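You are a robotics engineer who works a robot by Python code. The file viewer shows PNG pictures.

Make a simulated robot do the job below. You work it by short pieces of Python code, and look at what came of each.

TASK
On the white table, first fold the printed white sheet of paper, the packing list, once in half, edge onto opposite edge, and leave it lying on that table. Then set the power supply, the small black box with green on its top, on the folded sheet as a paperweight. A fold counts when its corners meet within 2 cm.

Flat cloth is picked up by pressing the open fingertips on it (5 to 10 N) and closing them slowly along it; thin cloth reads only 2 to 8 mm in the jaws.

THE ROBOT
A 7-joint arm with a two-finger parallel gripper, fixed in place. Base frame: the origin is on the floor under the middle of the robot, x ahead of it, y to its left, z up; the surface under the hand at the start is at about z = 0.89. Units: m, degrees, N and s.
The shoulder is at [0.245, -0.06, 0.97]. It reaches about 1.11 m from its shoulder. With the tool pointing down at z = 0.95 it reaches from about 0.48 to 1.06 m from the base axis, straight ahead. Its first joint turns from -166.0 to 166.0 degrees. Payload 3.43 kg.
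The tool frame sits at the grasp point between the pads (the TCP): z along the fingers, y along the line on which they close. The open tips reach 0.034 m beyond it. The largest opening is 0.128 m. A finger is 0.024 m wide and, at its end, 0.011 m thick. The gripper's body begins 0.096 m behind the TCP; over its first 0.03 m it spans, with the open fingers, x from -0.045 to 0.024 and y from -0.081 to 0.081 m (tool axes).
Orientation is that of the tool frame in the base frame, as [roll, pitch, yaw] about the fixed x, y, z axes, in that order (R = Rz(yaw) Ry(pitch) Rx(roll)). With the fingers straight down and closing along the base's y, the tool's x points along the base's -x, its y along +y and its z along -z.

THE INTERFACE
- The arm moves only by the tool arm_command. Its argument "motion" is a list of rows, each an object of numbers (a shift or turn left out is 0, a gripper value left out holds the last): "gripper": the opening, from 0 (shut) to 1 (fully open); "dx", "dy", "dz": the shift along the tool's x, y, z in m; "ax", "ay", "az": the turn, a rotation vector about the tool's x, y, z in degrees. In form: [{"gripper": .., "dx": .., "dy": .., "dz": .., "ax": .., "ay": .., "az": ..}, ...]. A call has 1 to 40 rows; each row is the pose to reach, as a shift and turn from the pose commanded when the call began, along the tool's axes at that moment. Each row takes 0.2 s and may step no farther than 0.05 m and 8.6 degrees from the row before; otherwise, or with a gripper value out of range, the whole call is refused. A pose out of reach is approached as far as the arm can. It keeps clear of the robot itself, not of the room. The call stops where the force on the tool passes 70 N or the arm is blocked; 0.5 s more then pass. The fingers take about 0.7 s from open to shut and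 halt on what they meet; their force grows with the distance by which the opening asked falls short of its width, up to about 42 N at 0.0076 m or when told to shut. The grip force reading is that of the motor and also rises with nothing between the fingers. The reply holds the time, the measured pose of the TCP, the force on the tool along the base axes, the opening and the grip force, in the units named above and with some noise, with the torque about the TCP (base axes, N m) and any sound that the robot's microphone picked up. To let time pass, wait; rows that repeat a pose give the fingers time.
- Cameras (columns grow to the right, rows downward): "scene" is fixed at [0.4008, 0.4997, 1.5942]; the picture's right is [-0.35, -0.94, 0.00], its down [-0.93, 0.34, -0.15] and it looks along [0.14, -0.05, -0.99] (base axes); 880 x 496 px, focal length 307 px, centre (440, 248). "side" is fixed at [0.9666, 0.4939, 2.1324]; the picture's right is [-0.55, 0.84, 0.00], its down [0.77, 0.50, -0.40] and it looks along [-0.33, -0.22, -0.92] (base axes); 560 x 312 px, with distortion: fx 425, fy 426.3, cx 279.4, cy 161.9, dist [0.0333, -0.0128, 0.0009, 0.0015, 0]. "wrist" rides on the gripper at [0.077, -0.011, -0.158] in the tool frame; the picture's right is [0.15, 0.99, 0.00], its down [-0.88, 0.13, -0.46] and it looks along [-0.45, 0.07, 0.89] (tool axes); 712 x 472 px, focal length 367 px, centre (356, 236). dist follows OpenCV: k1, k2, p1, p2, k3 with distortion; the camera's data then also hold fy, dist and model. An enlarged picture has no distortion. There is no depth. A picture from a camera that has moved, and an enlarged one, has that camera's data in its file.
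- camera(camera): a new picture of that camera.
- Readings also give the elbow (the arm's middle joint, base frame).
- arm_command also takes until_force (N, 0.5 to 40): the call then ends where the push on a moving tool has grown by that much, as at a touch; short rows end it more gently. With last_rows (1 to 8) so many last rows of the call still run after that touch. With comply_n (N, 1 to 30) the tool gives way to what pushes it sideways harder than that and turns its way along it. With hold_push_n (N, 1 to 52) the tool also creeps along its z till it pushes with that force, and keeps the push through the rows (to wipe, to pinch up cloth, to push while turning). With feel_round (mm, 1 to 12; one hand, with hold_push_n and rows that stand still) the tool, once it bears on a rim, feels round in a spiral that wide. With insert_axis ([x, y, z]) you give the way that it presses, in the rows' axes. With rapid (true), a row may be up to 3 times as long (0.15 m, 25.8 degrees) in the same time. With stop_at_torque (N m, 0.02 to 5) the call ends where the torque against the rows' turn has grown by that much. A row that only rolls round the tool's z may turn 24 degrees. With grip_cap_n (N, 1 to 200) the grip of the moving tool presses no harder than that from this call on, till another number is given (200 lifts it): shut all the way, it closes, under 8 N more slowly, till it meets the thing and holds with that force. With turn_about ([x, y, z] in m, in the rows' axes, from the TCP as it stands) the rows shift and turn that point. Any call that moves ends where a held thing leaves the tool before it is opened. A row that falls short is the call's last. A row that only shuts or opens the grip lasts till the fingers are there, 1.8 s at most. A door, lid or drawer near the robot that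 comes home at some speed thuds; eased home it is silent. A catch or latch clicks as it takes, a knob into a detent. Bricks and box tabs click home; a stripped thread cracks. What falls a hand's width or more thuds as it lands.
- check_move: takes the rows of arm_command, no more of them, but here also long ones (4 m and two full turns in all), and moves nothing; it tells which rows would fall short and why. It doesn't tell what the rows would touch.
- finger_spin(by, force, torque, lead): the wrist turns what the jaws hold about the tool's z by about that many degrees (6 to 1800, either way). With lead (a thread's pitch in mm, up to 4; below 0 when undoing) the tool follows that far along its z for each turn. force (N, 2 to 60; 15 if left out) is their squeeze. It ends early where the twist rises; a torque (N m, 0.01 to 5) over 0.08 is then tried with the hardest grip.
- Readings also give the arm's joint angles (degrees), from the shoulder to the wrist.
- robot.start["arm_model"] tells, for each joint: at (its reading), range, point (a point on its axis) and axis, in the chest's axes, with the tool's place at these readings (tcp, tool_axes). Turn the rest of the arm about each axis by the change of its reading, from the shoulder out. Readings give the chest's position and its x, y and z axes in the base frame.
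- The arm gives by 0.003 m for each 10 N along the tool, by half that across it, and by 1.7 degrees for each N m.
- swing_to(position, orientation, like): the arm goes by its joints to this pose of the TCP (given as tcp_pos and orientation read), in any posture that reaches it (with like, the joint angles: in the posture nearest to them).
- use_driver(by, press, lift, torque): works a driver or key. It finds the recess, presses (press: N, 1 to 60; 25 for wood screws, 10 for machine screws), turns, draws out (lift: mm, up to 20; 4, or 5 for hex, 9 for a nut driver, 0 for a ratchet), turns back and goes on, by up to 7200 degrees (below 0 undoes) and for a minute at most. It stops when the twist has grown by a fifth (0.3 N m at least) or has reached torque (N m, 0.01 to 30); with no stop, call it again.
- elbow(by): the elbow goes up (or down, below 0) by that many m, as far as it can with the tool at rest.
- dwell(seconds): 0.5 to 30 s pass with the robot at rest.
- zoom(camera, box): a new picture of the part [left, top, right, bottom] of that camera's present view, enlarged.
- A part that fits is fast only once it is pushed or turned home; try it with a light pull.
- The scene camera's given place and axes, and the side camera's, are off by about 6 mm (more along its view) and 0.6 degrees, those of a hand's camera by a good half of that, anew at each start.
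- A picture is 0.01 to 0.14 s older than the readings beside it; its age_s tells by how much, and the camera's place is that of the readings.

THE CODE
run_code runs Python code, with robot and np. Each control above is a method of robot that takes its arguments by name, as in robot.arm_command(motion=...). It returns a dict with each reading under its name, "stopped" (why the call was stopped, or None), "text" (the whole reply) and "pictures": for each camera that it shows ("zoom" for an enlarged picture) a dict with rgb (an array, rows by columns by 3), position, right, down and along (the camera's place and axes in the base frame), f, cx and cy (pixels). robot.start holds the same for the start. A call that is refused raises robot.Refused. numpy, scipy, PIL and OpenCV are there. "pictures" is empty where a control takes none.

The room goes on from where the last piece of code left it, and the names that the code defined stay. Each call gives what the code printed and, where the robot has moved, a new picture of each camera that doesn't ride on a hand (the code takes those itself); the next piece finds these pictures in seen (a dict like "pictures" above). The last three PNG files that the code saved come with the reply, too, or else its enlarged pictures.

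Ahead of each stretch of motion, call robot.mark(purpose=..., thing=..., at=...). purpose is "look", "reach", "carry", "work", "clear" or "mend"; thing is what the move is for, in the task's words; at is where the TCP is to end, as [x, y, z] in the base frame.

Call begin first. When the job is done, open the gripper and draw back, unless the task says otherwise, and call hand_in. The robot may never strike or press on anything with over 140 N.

Request:
begin()

```text
The code runs in /workdir/runs/start0.
time_s: 0.0
tcp_pos: [0.6233, 0.1382, 1.1398]
orientation: [-179.9, -0.1, -180.0]
force: [-0.5, -0.3, -0.4]
ft_torque: [0.03, -0.01, 0.0]
opening: 0.1279
grasp_force: 0.1
joint angles: [-32.7, -4.5, -2.8, 104.4, 3.2, 79.5, 26.8]
elbow: [0.2502, -0.0583, 1.4296]
chest position: [0.2585, 0.001, 0.9659]
chest axes: [[0.9999, -0.0003, -0.0137], [0.0003, 1.0, 0.0], [0.0137, 0.0, 0.9999]]
at 0 s; pictures: scene, side
```

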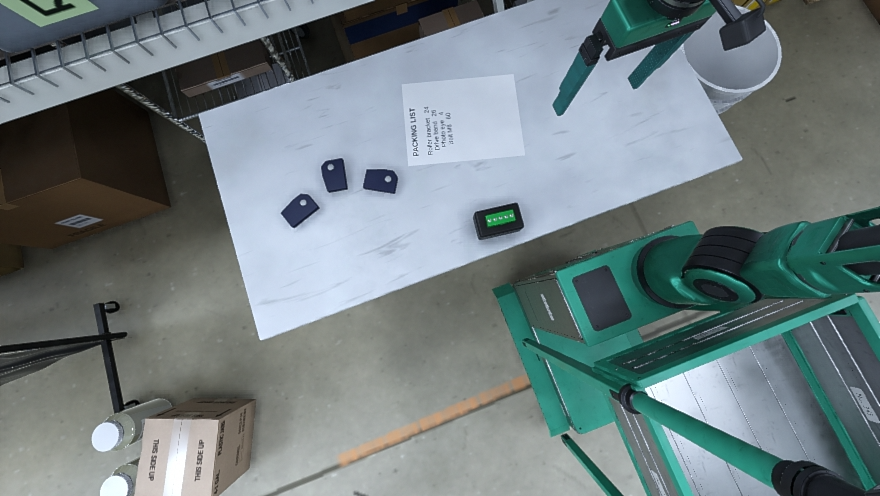

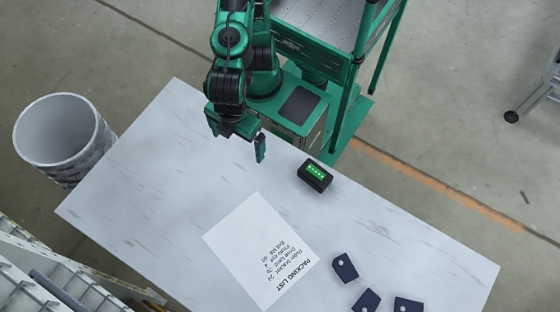

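```python
import json
from PIL import Image
s=robot.start
print({k:v for k,v in s.items() if k not in('pictures',)})
for k,p in s['pictures'].items():
    print(k,{a:b for a,b in p.items() if a!='rgb'})
z1=robot.zoom(camera='scene',box=[385,50,545,190])
print(z1['text'])
z2=robot.zoom(camera='scene',box=[455,185,545,255])
w=robot.camera(camera='wrist')
print({a:b for a,b in w['pictures']['wrist'].items() if a!='rgb'})
Image.fromarray(z1['pictures']['zoom']['rgb']).save('a.png')
Image.fromarray(z2['pictures']['zoom']['rgb']).save('b.png')
Image.fromarray(w['pictures']['wrist']['rgb']).save('c.png')
```

```text
{'stopped': None, 'text': 'time_s: 0.0\ntcp_pos: [0.6233, 0.1382, 1.1398]\norientation: [-179.9, -0.1, -180.0]\nforce: [-0.5, -0.3, -0.4]\nft_torque: [0.03, -0.01, 0.0]\nopening: 0.1279\ngrasp_force: 0.1\njoint angles: [-32.7, -4.5, -2.8, 104.4, 3.2, 79.5, 26.8]\nelbow: [0.2502, -0.0583, 1.4296]\nchest position: [0.2585, 0.001, 0.9659]\nchest axes: [[0.9999, -0.0003, -0.0137], [0.0003, 1.0, 0.0], [0.0137, 0.0, 0.9999]]', 'time_s': 0.0, 'tcp_pos': [0.6233, 0.1382, 1.1398], 'orientation': [-179.9, -0.1, -180.0], 'force': [-0.5, -0.3, -0.4], 'ft_torque': [0.03, -0.01, 0.0], 'opening': 0.1279, 'grasp_force': 0.1, 'joint angles': [-32.7, -4.5, -2.8, 104.4, 3.2, 79.5, 26.8], 'elbow': [0.2502, -0.0583, 1.4296], 'chest position': [0.2585, 0.001, 0.9659], 'chest axes': [[0.9999, -0.0003, -0.0137], [0.0003, 1.0, 0.0], [0.0137, 0.0, 0.9999]], 'arm_model': {'at': [-32.7, -4.54, -2.78, 104.4, 3.21, 79.48, 26.8], 'range': [[-164.0, 164.0], [-84.0, 118.0], [-147.0, 147.0], [2.0, 147.0], [-84.0, 84.0], [-115.0, 115.0], [-172.0, 172.0]], 'point': [[-0.0112, -0.06, -0.1465], [-0.0133, -0.06, 0.0035], [-0.0243, -0.0658, 0.1396], [-0.0141, -0.0589, 0.4611], [0.2636, 0.1009, 0.4512], [0.3397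, 0.1391, 0.4375], [0.3416, 0.1391, 0.3675]], 'axis': [[0.0137, 0.0, -0.9999], [-0.5402, 0.8415, -0.0074], [-0.0802, -0.0427, 0.9959], [-0.4989, 0.8667, -0.003], [-0.1369, -0.0822, -0.9872], [-0.4502, 0.8929, -0.0119], [0.0265, 0.0, -0.9996]], 'slides': [False, False, False, False, False, False, False], 'tcp': [0.3464, 0.1391, 0.1866], 'tool_axes': [[-0.9996, 0.0005, -0.0265], [0.0005, 1.0, 0.0], [0.0265, 0.0, -0.9996]]}}
scene {'position': array([0.4008, 0.4997, 1.5942]), 'right': array([-0.3474, -0.9377,  0.    ]), 'down': array([-0.9268,  0.3433, -0.152 ]), 'along': array([ 0.1425, -0.0528, -0.9884]), 'f': 307.4, 'cx': 440.0, 'cy': 248.0, 'age_s': 0.113}
wrist {'position': array([0.5455, 0.1271, 1.2967]), 'right': array([-1.449e-01,  9.894e-01,  3.000e-04]), 'down': array([0.8814, 0.129 , 0.4544]), 'along': array([ 0.4496,  0.0662, -0.8908]), 'f': 366.7, 'cx': 356.0, 'cy': 236.0, 'age_s': 0.022}
side {'position': array([0.9666, 0.4939, 2.1324]), 'right': array([-0.5452,  0.8383,  0.    ]), 'down': array([ 0.7697,  0.5006, -0.3963]), 'along': array([-0.3322, -0.2161, -0.9181]), 'f': 425.0, 'cx': 279.4, 'cy': 161.9, 'fy': 426.3, 'dist': array([ 0.0333, -0.0128,  0.0009,  0.0015,  0.    ]), 'model': 'radial', 'age_s': 0.092}
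3.54 times; it has an f, cx and cy of its own
{'position': array([0.5455, 0.1271, 1.2967]), 'right': array([-1.449e-01,  9.894e-01,  3.000e-04]), 'down': array([0.8814, 0.129 , 0.4544]), 'along': array([ 0.4496,  0.0662, -0.8908]), 'f': 366.7, 'cx': 356.0, 'cy': 236.0, 'age_s': 0.022}
at 0 s; pictures: a.png, b.png, c.png
```

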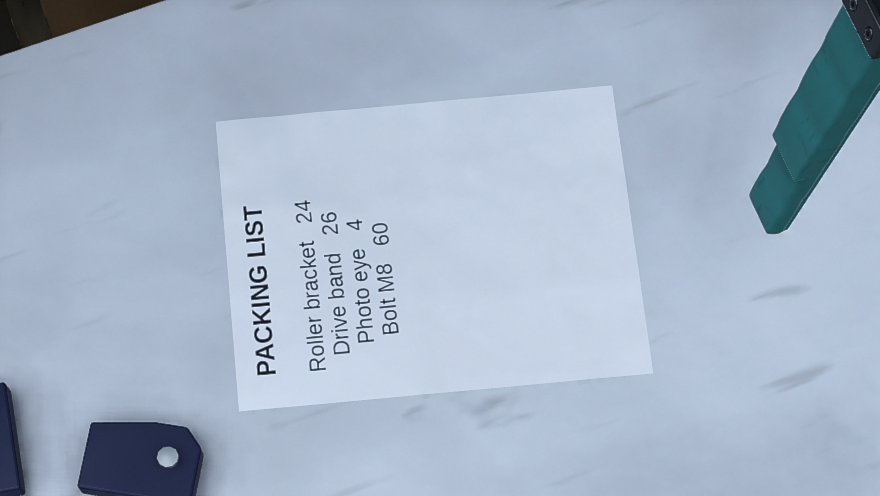

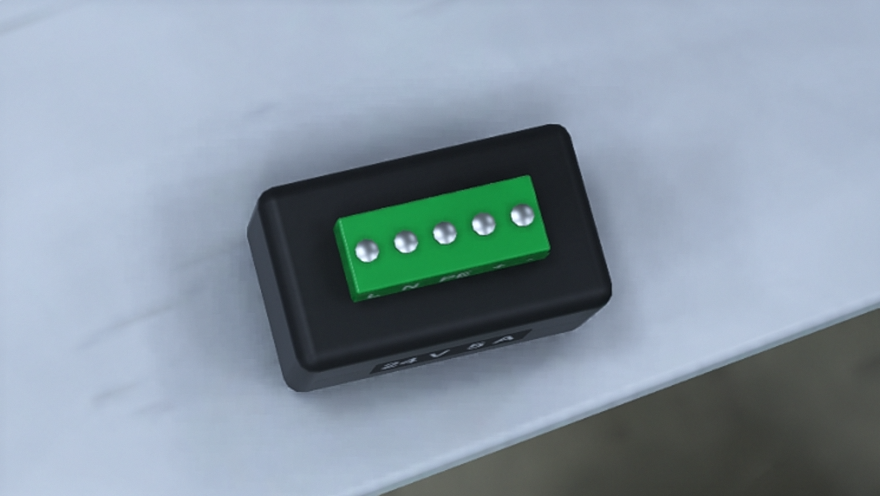

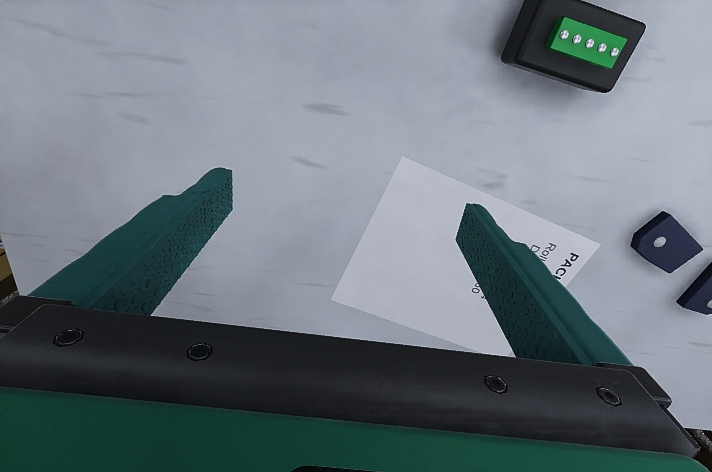

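```python
import cv2
def ray(p,u,v):
    if 'dist' in p and p.get('dist') is not None:
        K=np.array([[p['f'],0,p['cx']],[0,p.get('fy',p['f']),p['cy']],[0,0,1]])
        a,b=cv2.undistortPoints(np.array([[[u,v]]],float),K,np.array(p['dist'])).ravel()
    else:
        a=(u-p['cx'])/p['f'];b=(v-p['cy'])/p['f']
    d=np.array(p['along'])+a*np.array(p['right'])+b*np.array(p['down'])
    return np.array(p['position']),d/np.linalg.norm(d)
def onz(p,u,v,z=0.89):
    o,d=ray(p,u,v);return o+d*(z-o[2])/d[2]
def proj(p,X):
    d=np.array(X)-np.array(p['position'])
    c=np.array([d@p['right'],d@p['down'],d@p['along']])
    if 'dist' in p:
        K=np.array([[p['f'],0,p['cx']],[0,p.get('fy',p['f']),p['cy']],[0,0,1]])
        return cv2.projectPoints(c.reshape(1,3),np.zeros(3),np.zeros(3),K,np.array(p['dist']))[0].ravel()
    return np.array([p['cx']+p['f']*c[0]/c[2],p['cy']+p['f']*c[1]/c[2]])
def tri(obs):
    A=np.zeros((3,3));b=np.zeros(3)
    rs=[ray(*o) for o in obs]
    for o,d in rs:
        M=np.eye(3)-np.outer(d,d);A+=M;b+=M@o
    X=np.linalg.solve(A,b)
    return X,[np.linalg.norm(np.cross(X-o,d)) for o,d in rs]
np.set_printoptions(precision=4,suppress=True)
Z1=z1['pictures']['zoom'];W=w['pictures']['wrist'];SC=s['pictures']['scene'];SD=s['pictures']['side']
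cs=[(216,122),(612,85.5),(653,373.5),(239,410.5)]
P=[onz(Z1,*c) for c in cs]
for i in range(4):print(P[i],np.linalg.norm(P[i]-P[(i+1)%4]))
print('wrist',[onz(W,*c) for c in [(331,299),(402,156),(601,243)]])
print('table',[onz(SC,*c) for c in [(199,114),(260,340),(743,160),(520,8)]])
print('table side',[onz(SD,*c) for c in [(174,76),(54,211),(500,266)]])
z3=robot.zoom(camera='side',box=[180,150,380,312]);Z3=z3['pictures']['zoom']
print(Z3['rgb'].shape)
Image.fromarray(Z3['rgb']).resize((1120,624),Image.LANCZOS).save('a.png')
z4=robot.zoom(camera='side',box=[280,145,350,200]);Z4=z4['pictures']['zoom']
Image.fromarray(Z4['rgb']).resize((1120,624),Image.LANCZOS).save('b.png')
z5=robot.zoom(camera='scene',box=[530,0,790,140]);Z5=z5['pictures']['zoom']
Image.fromarray(Z5['rgb']).save('c.png')
```

```text
[0.9276 0.4074 0.89  ] 0.28470252808772123
[0.8563 0.1318 0.89  ] 0.21988002080848018
[0.6439 0.189  0.89  ] 0.28487215387332887
[0.7173 0.4642 0.89  ] 0.2178148972696861
wrist [array([0.8512, 0.1376, 0.89  ]), array([0.6437, 0.1937, 0.89  ]), array([0.7159, 0.4636, 0.89  ])]
table [array([1.0261, 0.9065, 0.89  ]), array([0.4475, 0.9077, 0.89  ]), array([ 0.4495, -0.3017,  0.89  ]), array([1.0289, 0.0423, 0.89  ])]
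table side [array([ 0.4449, -0.2832,  0.89  ]), array([ 1.022 , -0.2809,  0.89  ]), array([0.4443, 0.9038, 0.89  ])]
(312, 560, 3)
at 0 s; pictures: a.png, b.png, c.png
```

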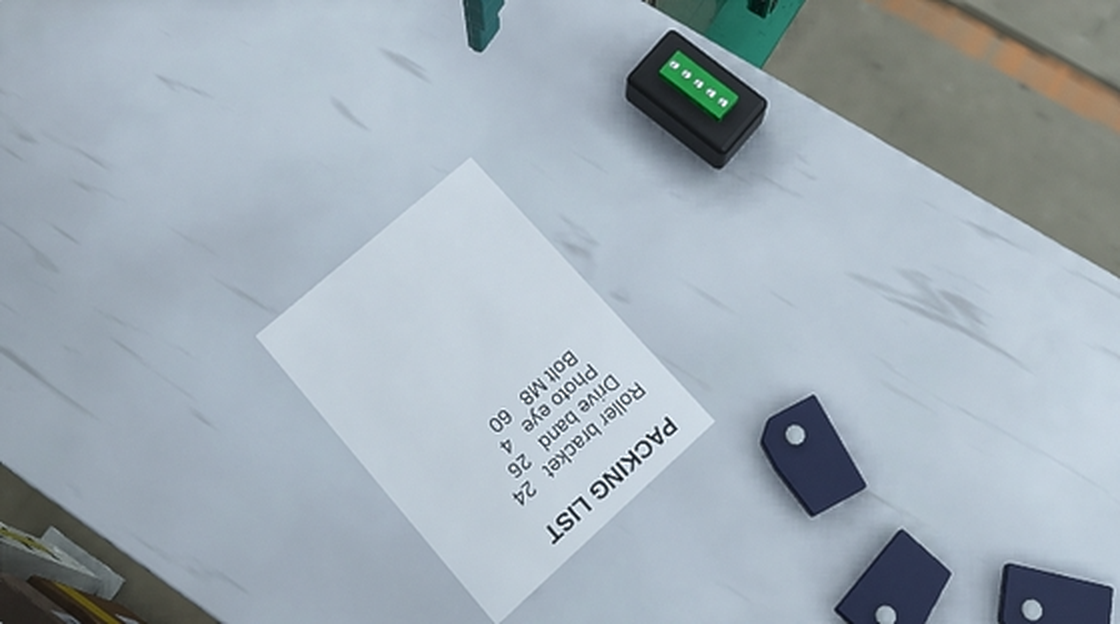

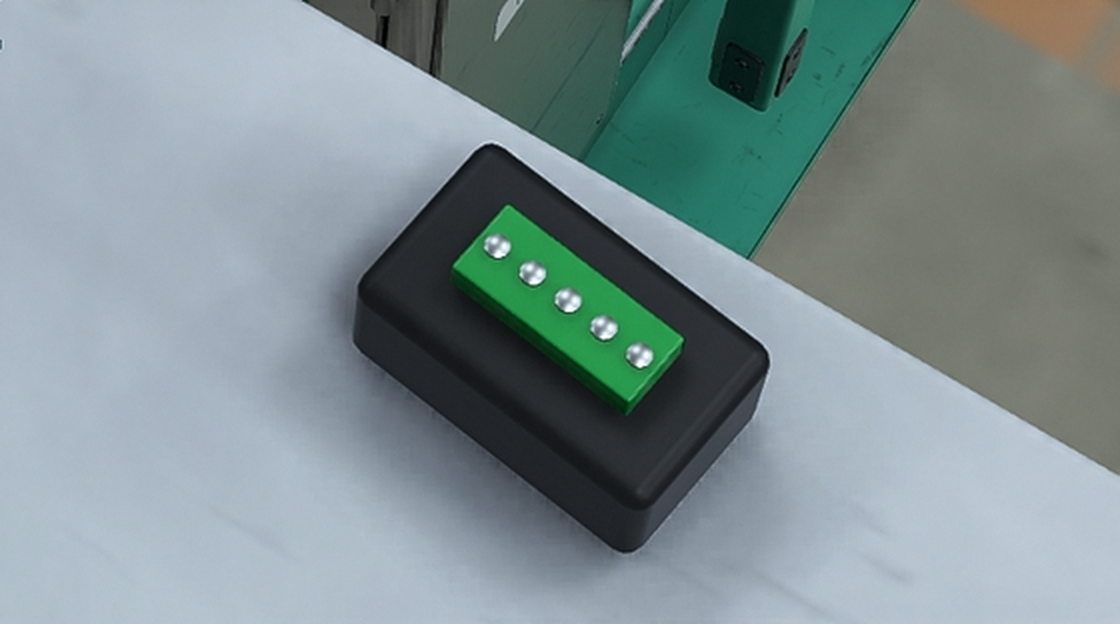

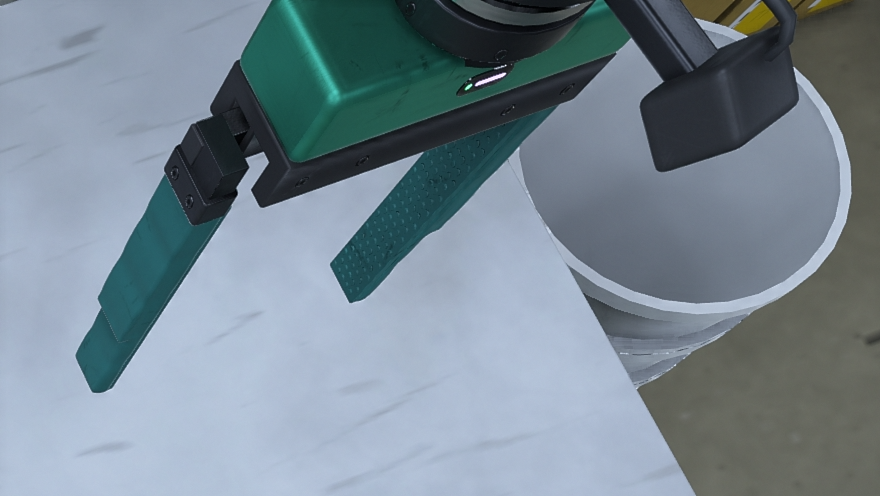

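```python
from scipy.spatial.transform import Rotation as Ro, Slerp
from scipy.interpolate import CubicSpline, PchipInterpolator
last=dict(s)
def Rof(r): return Ro.from_euler('xyz',r['orientation'],degrees=True)
cmd={'p':np.array(s['tcp_pos']),'R':Rof(s)}
def rows_of(poses):
    rows=[]
    for p,R,g in poses:
        d=cmd['R'].inv().apply(np.array(p)-cmd['p']);a=(cmd['R'].inv()*R).as_rotvec(degrees=True)
        r=dict(dx=float(d[0]),dy=float(d[1]),dz=float(d[2]),ax=float(a[0]),ay=float(a[1]),az=float(a[2]))
        if g is not None:r['gripper']=float(np.clip(g/0.128,0,1))
        rows.append(r)
    return rows
def brief(r):
    print({k:r[k] for k in ('time_s','tcp_pos','orientation','force','ft_torque','opening','grasp_force','joint angles','stopped') if k in r})
    ex=[l for l in r['text'].split('\n') if not any(l.startswith(k) for k in('time_s','tcp_pos','orientation','force:','ft_torque','opening','grasp_force','joint angles','elbow','chest'))]
    if ex:print(ex)
def go(poses,resync=False,**kw):
    global last
    r=robot.arm_command(motion=rows_of(poses),**kw);last=r
    if r['stopped'] or resync:
        cmd['p']=np.array(r['tcp_pos']);cmd['R']=poses[-1][1] if (poses[-1][1].inv()*cmd['R']).magnitude()<1e-6 else Rof(r)
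    else:
        cmd['p']=np.array(poses[-1][0],float);cmd['R']=poses[-1][1]
    brief(r);return r
def Rt(ang,tilt=0):
    # closing axis (tool y) at heading ang; tilt>0 leans the hand's body toward -y_tool
    y=np.array([np.cos(np.radians(ang)),np.sin(np.radians(ang)),0]);z=np.array([0,0,-1.]);x=np.cross(y,z)
    return Ro.from_matrix(np.c_[x,y,z])*Ro.from_rotvec([-tilt,0,0],degrees=True)
print(Rt(75,30).as_matrix())
A=np.array([0.8512,0.1376,.89]);B=np.array([0.6437,0.1937,.89]);C=np.array([0.7159,0.4636,.89]);D=A+C-B
u=(C-B)/np.linalg.norm(C-B);M1=(C+D)/2;M0=(A+B)/2
up=np.array([0,0,1.])
for tl in (30,45,60,70):
    poses=[(M1-u*0.033+up*0.034,Rt(75),None)]
    for t in np.linspace(0,1,9)[1:]:
        R=Rt(75,tl*t);tip=(M1+M0)/2+u*0.11*np.cos(np.pi*t)+up*(0.11*np.sin(np.pi*t)+0.012*t)
        poses.append((tip-R.apply([0,0,0.034]),R,None))
    print(tl,robot.check_move(motion=rows_of(poses))['text'])
```

```text
[[-0.9659  0.2241  0.1294]
 [ 0.2588  0.8365  0.483 ]
 [-0.      0.5    -0.866 ]]
30 every row is in reach
45 every row is in reach
60 every row is in reach
70 every row is in reach
at 0 s; pictures: scene, side
```

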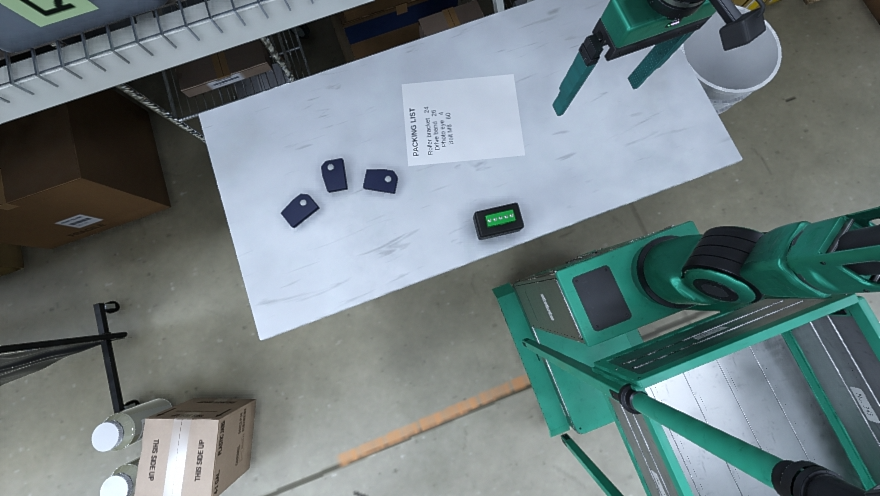

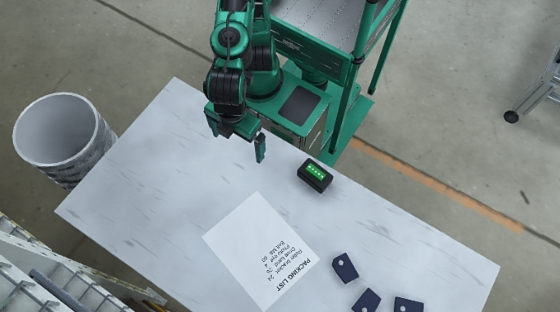

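```python
def ease(n):
    t=np.linspace(0,1,n+1)[1:];return 0.5-0.5*np.cos(np.pi*t)
def bez(P,t):
    P=[np.array(p,float) for p in P]
    while len(P)>1:P=[(1-t)*a+t*b for a,b in zip(P[:-1],P[1:])]
    return P[0]
def path(ctrl,R1,n,g0=None,g1=None):
    sl=Slerp([0,1],Ro.concatenate([cmd['R'],R1]))
    return [(bez([cmd['p']]+list(ctrl),t),sl(min(t,1)),None if g1 is None else g0+(g1-g0)*min(1,t*1.15)) for t in ease(n)]
def save(p,name,k=1):
    im=Image.fromarray(p['rgb'])
    if k!=1:im=im.resize((int(im.width*k),int(im.height*k)),Image.LANCZOS)
    im.save(name)
def wr(): return robot.camera(camera='wrist')['pictures']['wrist']
def zm(c,b): return robot.zoom(camera=c,box=[int(x) for x in b])['pictures']['zoom']
G=M1-u*0.033
hov=G+up*(0.034+0.022)
robot.mark(purpose='reach',thing='packing list',at=(G+up*0.034).tolist())
r=go(path([hov+up*0.10,hov],Rt(75),17,0.128,0.05))
W1=wr();save(W1,'a.png',1.5)
print([proj(W1,X) for X in (A,B,C,D,M1)])
```

```text
{'time_s': 4.5, 'tcp_pos': [0.8102, 0.405, 0.9471], 'orientation': [179.7, 0.1, 165.2], 'force': [-0.3, 0.1, -0.5], 'ft_torque': [-0.01, 0.01, 0.01], 'opening': 0.05, 'grasp_force': 0.2, 'joint angles': [-39.3, 39.4, 3.5, 68.7, 8.5, 70.9, 48.8], 'stopped': None}
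["joints allow a turn about the tool's z of: [180.0, -290.0]"]
[array([-13.9111, 285.6283]), array([-160.7852, -111.7157]), array([451.3214,   0.1579]), array([375.3068, 330.2742]), array([405.3362, 199.8625])]
at 5 s; pictures: scene, side, a.png
```

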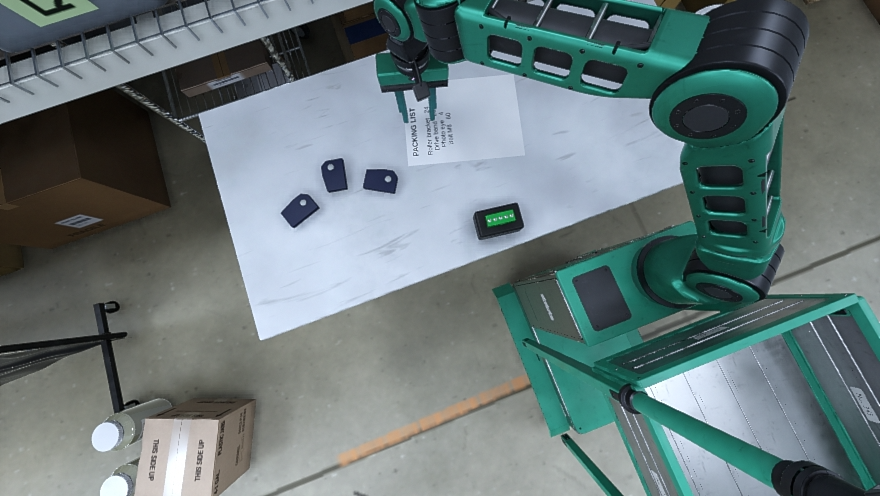

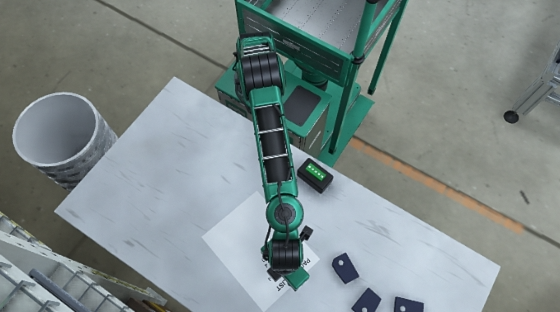

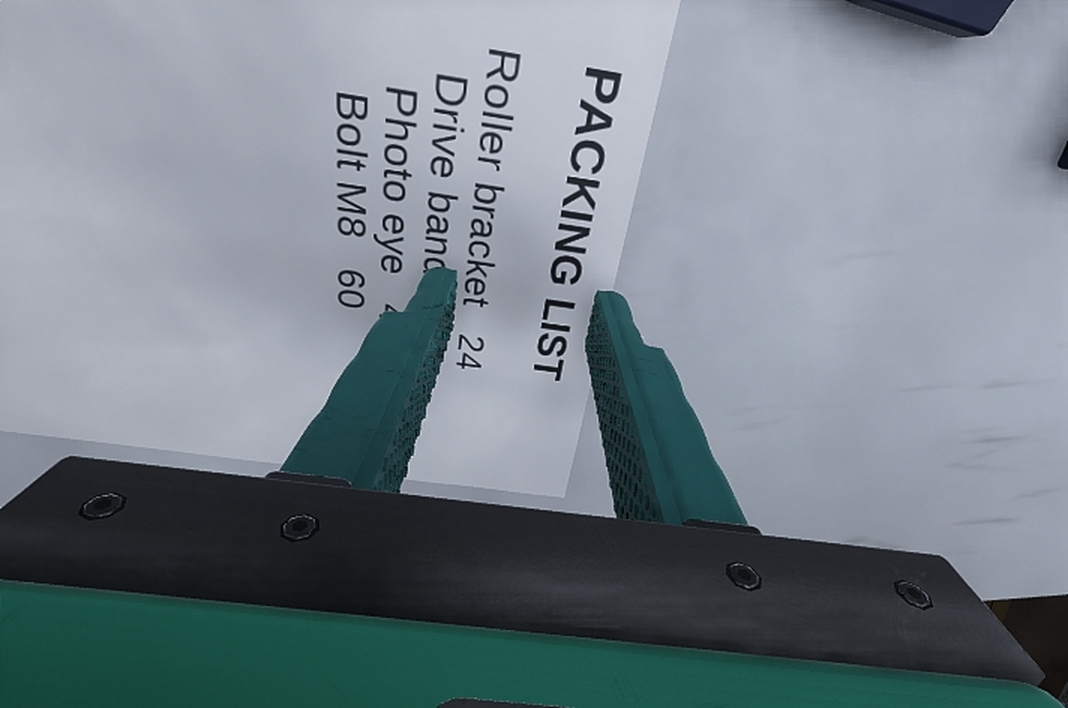

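```python
Rm=Rof(last);pm=np.array(last['tcp_pos'])
Zw=zm('wrist',[250,140,460,280])
im=Zw['rgb'].copy()
for sy in(-1,1):
  for sx in(-1,1):
    for yy in (0.025,0.036):
      X=pm+Rm.apply([sx*0.012,sy*yy,0.034]);q=proj(Zw,X);cv2.circle(im,tuple(int(round(a)) for a in q),2,(255,0,0),-1)
      X[2]=0.89;q=proj(Zw,X);cv2.circle(im,tuple(int(round(a)) for a in q),2,(255,255,0),-1)
Image.fromarray(im).resize((1068,708)).save('a.png')
print(onz(W1,376.7,331.3),D,(onz(W1,454,0)-C)@u,(onz(W1,376.7,331.3)-D)@u)
```

```text
[0.9245 0.4085 0.89  ] [0.9234 0.4075 0.89  ] 0.0013258368140223252 0.0012556260249353345
at 5 s; pictures: a.png
```

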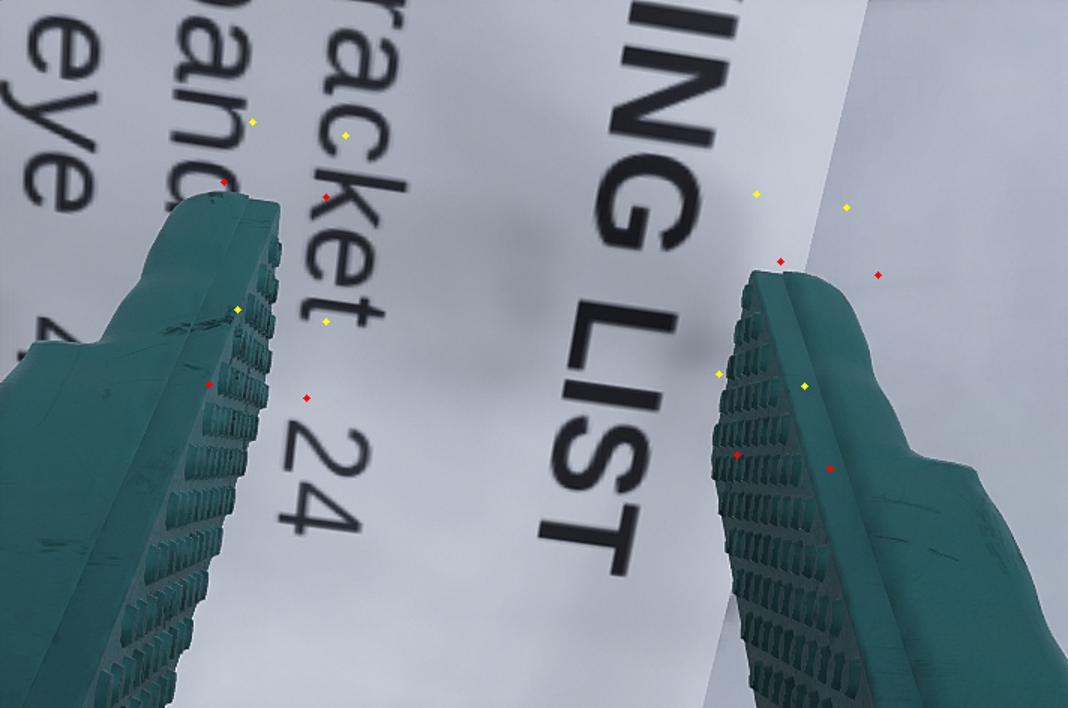

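```python
G=M1-u*0.031
R0=Rt(75)
poses=[(np.r_[G[:2],z],R0,None) for z in (0.940,0.935,0.931,0.928,0.926,0.924,0.922,0.920,0.918,0.916)]
r=go(poses,until_force=3)
W2=wr();save(W2,'a.png',1.5)
```

```text
{'time_s': 6.7, 'tcp_pos': [0.8117, 0.4054, 0.9266], 'orientation': [179.8, 0.1, 165.2], 'force': [-0.2, -0.3, 0.5], 'ft_torque': [-0.01, 0.05, -0.02], 'opening': 0.05, 'grasp_force': 0.0, 'joint angles': [-39.1, 40.5, 4.0, 70.0, 8.5, 68.6, 48.9], 'stopped': "stopped in row 8: the force on the tool changed by as much as was asked; the commanded pose now lies on the row's line, as far along as the tool got"}
["joints allow a turn about the tool's z of: [180.0, -290.0]", "stopped in row 8: the force on the tool changed by as much as was asked; the commanded pose now lies on the row's line, as far along as the tool got"]
at 7 s; pictures: scene, side, a.png
```

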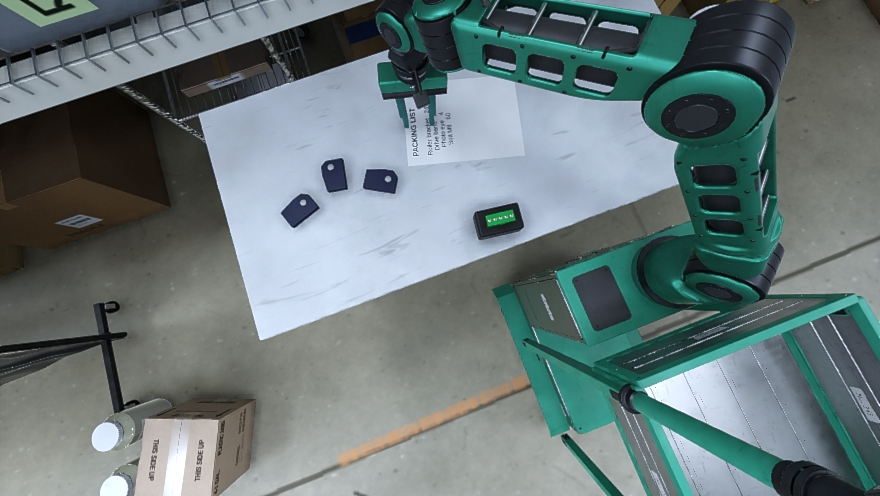

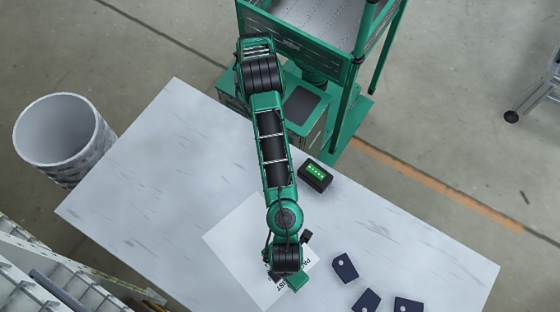

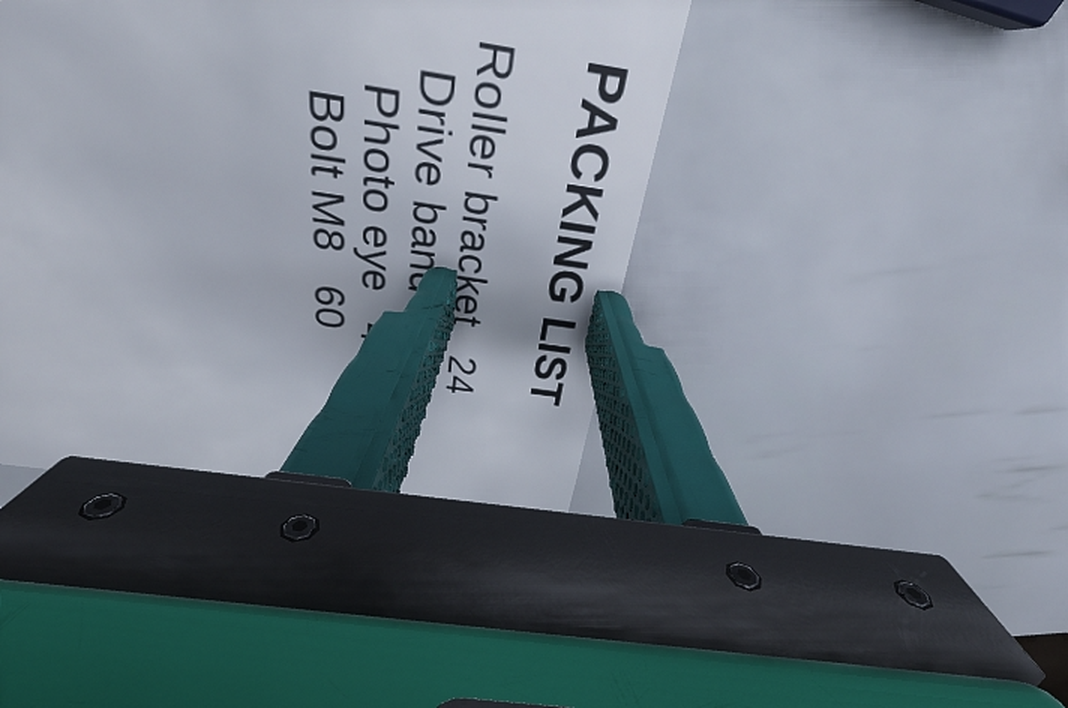

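```python
robot.mark(purpose='work',thing='packing list',at=cmd['p'].tolist())
p=cmd['p'].copy()
poses=[(p,R0,0.05)]*4+[(p,R0,g) for g in np.arange(0.046,0.017,-0.004)]
r=go(poses,resync=True,hold_push_n=7)
W3=wr();save(W3,'a.png',1.5)
save(zm('scene',[385,50,545,190]),'b.png')
save(zm('side',[220,220,360,312]),'c.png',2)
```

```text
{'time_s': 11.1, 'tcp_pos': [0.8113, 0.4054, 0.9264], 'orientation': [180.0, -0.2, 164.8], 'force': [-0.5, -0.5, 7.1], 'ft_torque': [0.0, 0.03, 0.0], 'opening': 0.0174, 'grasp_force': 1.4, 'joint angles': [-39.0, 40.6, 4.1, 69.8, 8.7, 68.9, 49.1], 'stopped': None}
['mean force: [-0.06, -0.34, 6.69]', "joints allow a turn about the tool's z of: [180.0, -290.0]"]
at 11 s; pictures: scene, side, a.png, b.png, c.png
```

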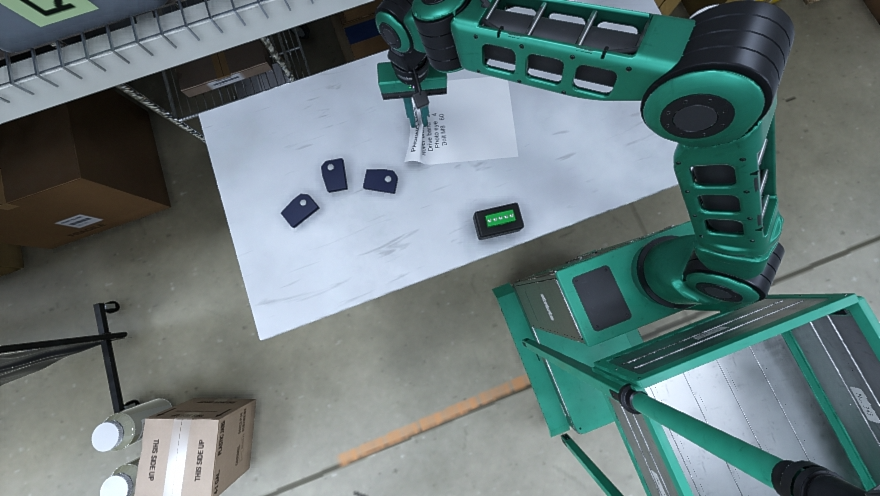

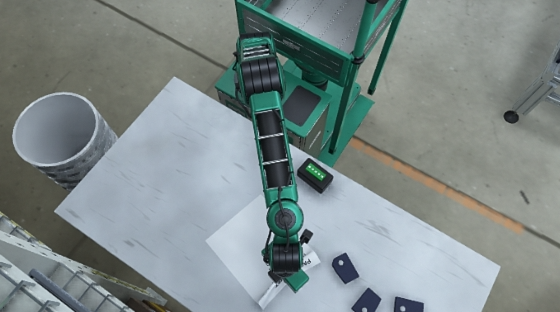

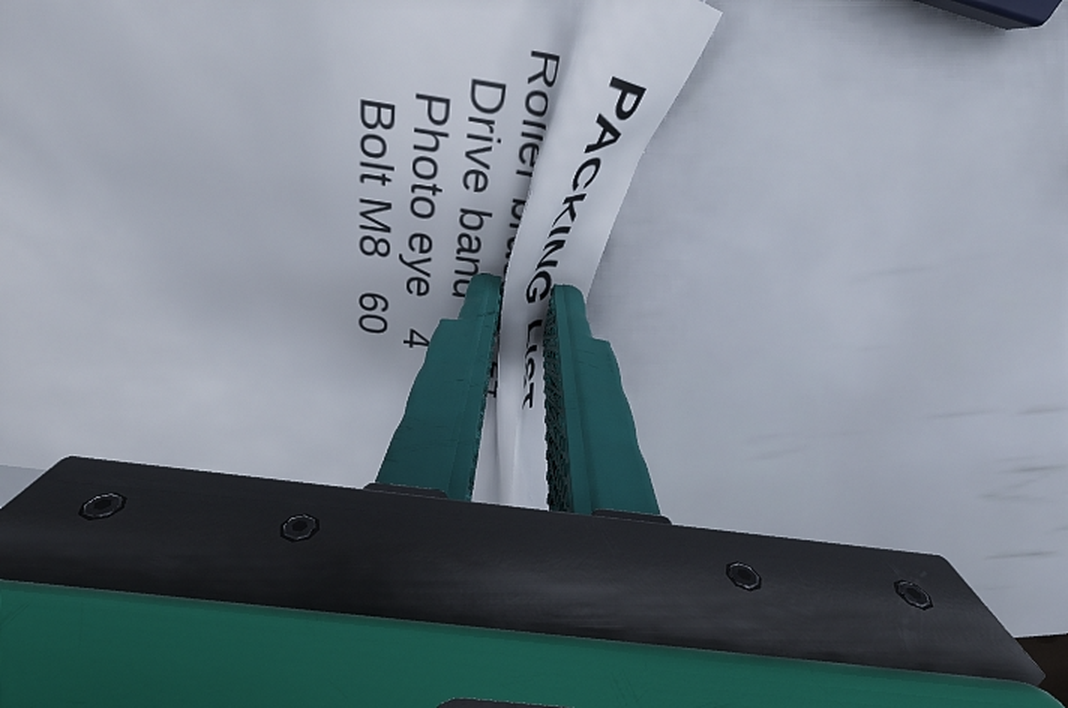

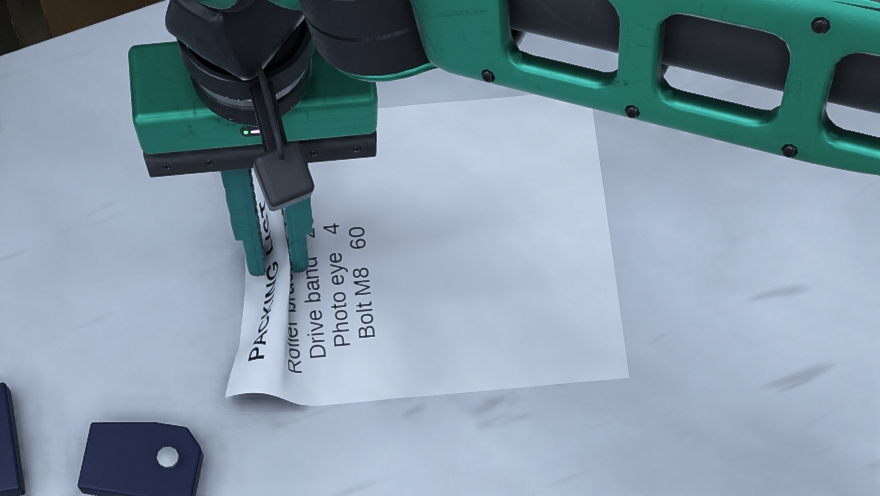

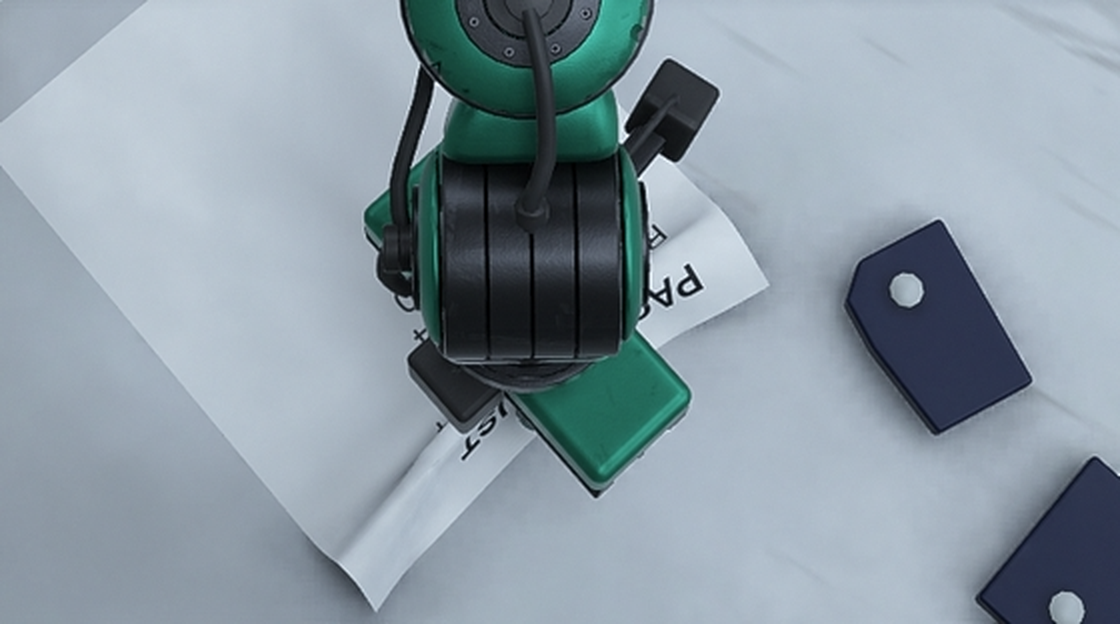

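```python
p=cmd['p'].copy()
r=go([(p,R0,g) for g in (0.0135,0.009,0.005,0.005)])
Wa=zm('wrist',[250,100,460,280])
# the commanded pose lies about 2 mm below the measured one while pressing
cmd['p'][2]-=0.002
r=go([(p+up*h-u*h*0.3,R0,None) for h in (0.001,0.005,0.010,0.014)])
W4=wr();save(W4,'a.png',1.5)
save(zm('scene',[385,50,545,190]),'b.png')
save(zm('side',[220,220,360,312]),'c.png',2)
```

```text
{'time_s': 12.9, 'tcp_pos': [0.8105, 0.407, 0.9247], 'orientation': [179.8, 0.0, 165.0], 'force': [0.5, 0.5, 7.9], 'ft_torque': [-0.02, 0.02, -0.02], 'opening': 0.0044, 'grasp_force': 0.1, 'joint angles': [-38.9, 40.7, 4.2, 69.8, 8.6, 68.7, 49.1], 'stopped': None}
['mean force: [-0.25, -0.1, 8.1]', "joints allow a turn about the tool's z of: [180.0, -290.0]"]
{'time_s': 14.0, 'tcp_pos': [0.8089, 0.4021, 0.9364], 'orientation': [179.9, -0.1, 164.9], 'force': [-0.1, -0.3, -0.4], 'ft_torque': [-0.02, 0.03, 0.04], 'opening': 0.0047, 'grasp_force': 0.6, 'joint angles': [-38.8, 39.7, 4.1, 69.8, 8.7, 69.7, 48.8], 'stopped': None}
["joints allow a turn about the tool's z of: [180.0, -290.0]"]
at 14 s; pictures: scene, side, a.png, b.png, c.png
```

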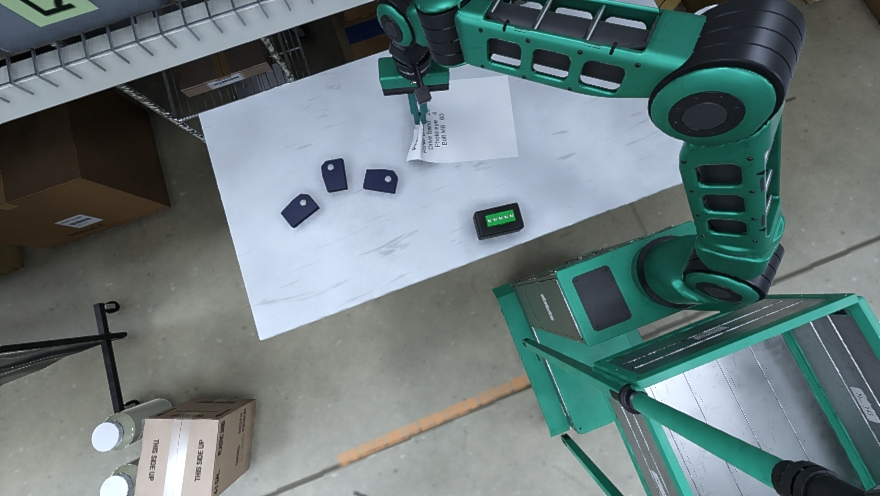

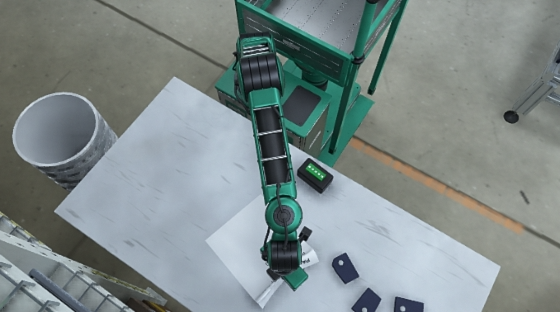

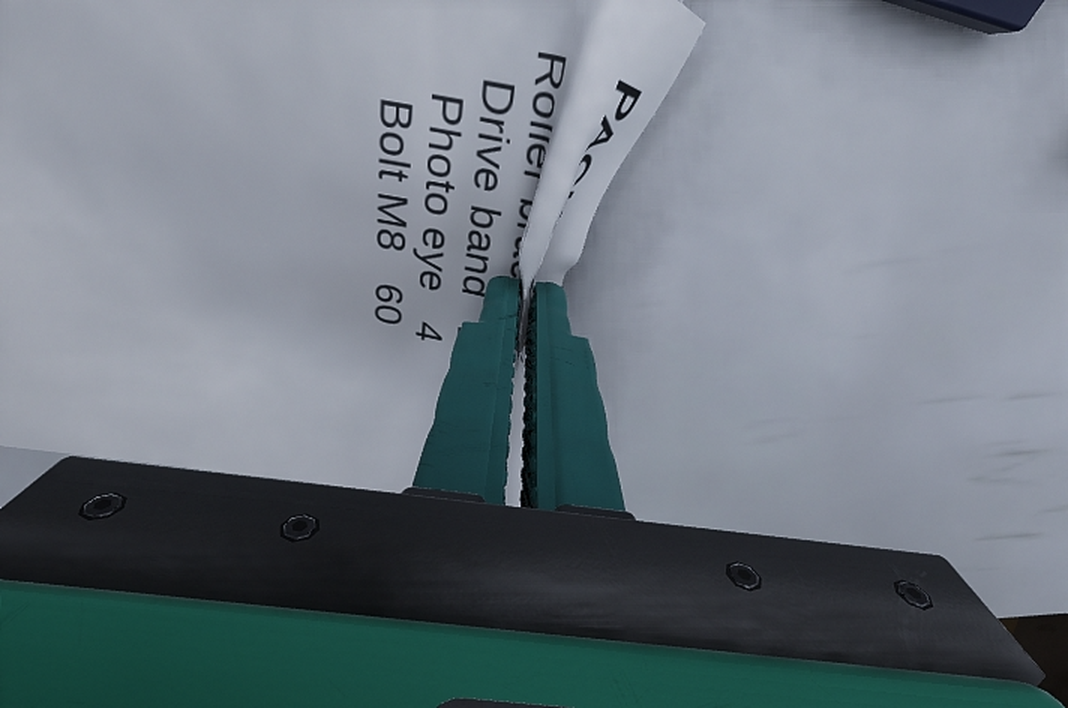

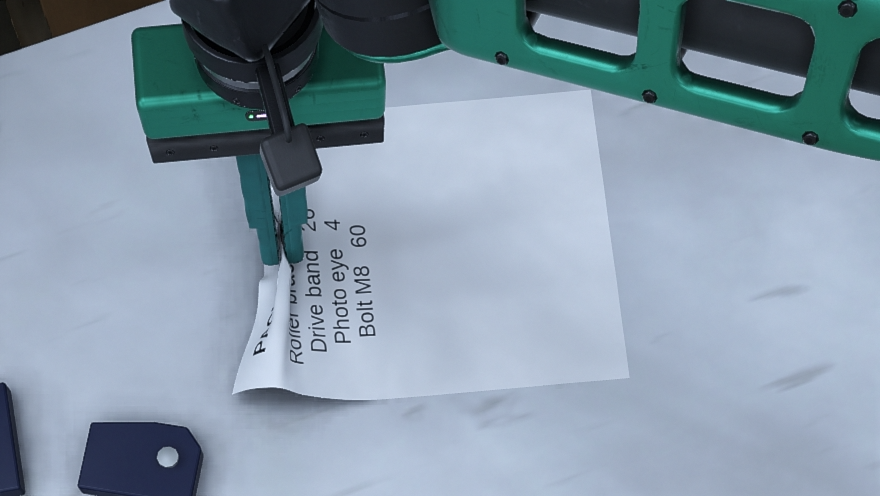

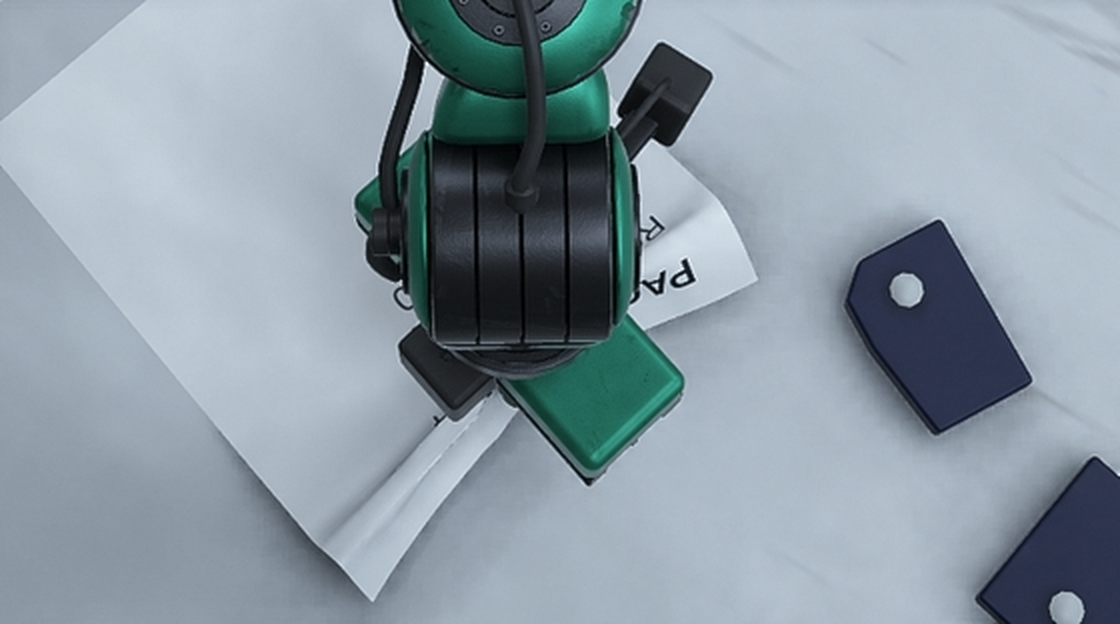

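```python
Wb=zm('wrist',[250,100,460,280])
Image.fromarray(np.hstack([Wa['rgb'],Wb['rgb']])).save('a.png')
def tcp_from_cam(P):
    Mc=np.c_[P['right'],P['down'],P['along']]
    M0c=np.c_[W['right'],W['down'],W['along']]
    Rs=Ro.from_euler('xyz',[180,0,180],degrees=True).as_matrix()
    R=Mc@np.linalg.inv(M0c)@Rs
    return P['position']-R@np.array([0.077,-0.011,-0.158])
for P in (W,W1,W2,W3,W4,wr(),wr()):print(tcp_from_cam(P))
rr=robot.camera(camera='wrist');print(rr.keys(),rr['text'])
save(zm('scene',[395,105,475,170]),'b.png')
```

```text
[0.6225 0.1381 1.1387]
[0.8092 0.405  0.9478]
[0.8109 0.4067 0.925 ]
[0.81   0.4061 0.925 ]
[0.8093 0.4021 0.9359]
[0.8093 0.4021 0.9359]
[0.8093 0.4021 0.9359]
dict_keys(['stopped', 'text', 'taken', 'pictures']) taken
at 14 s; pictures: a.png, b.png
```

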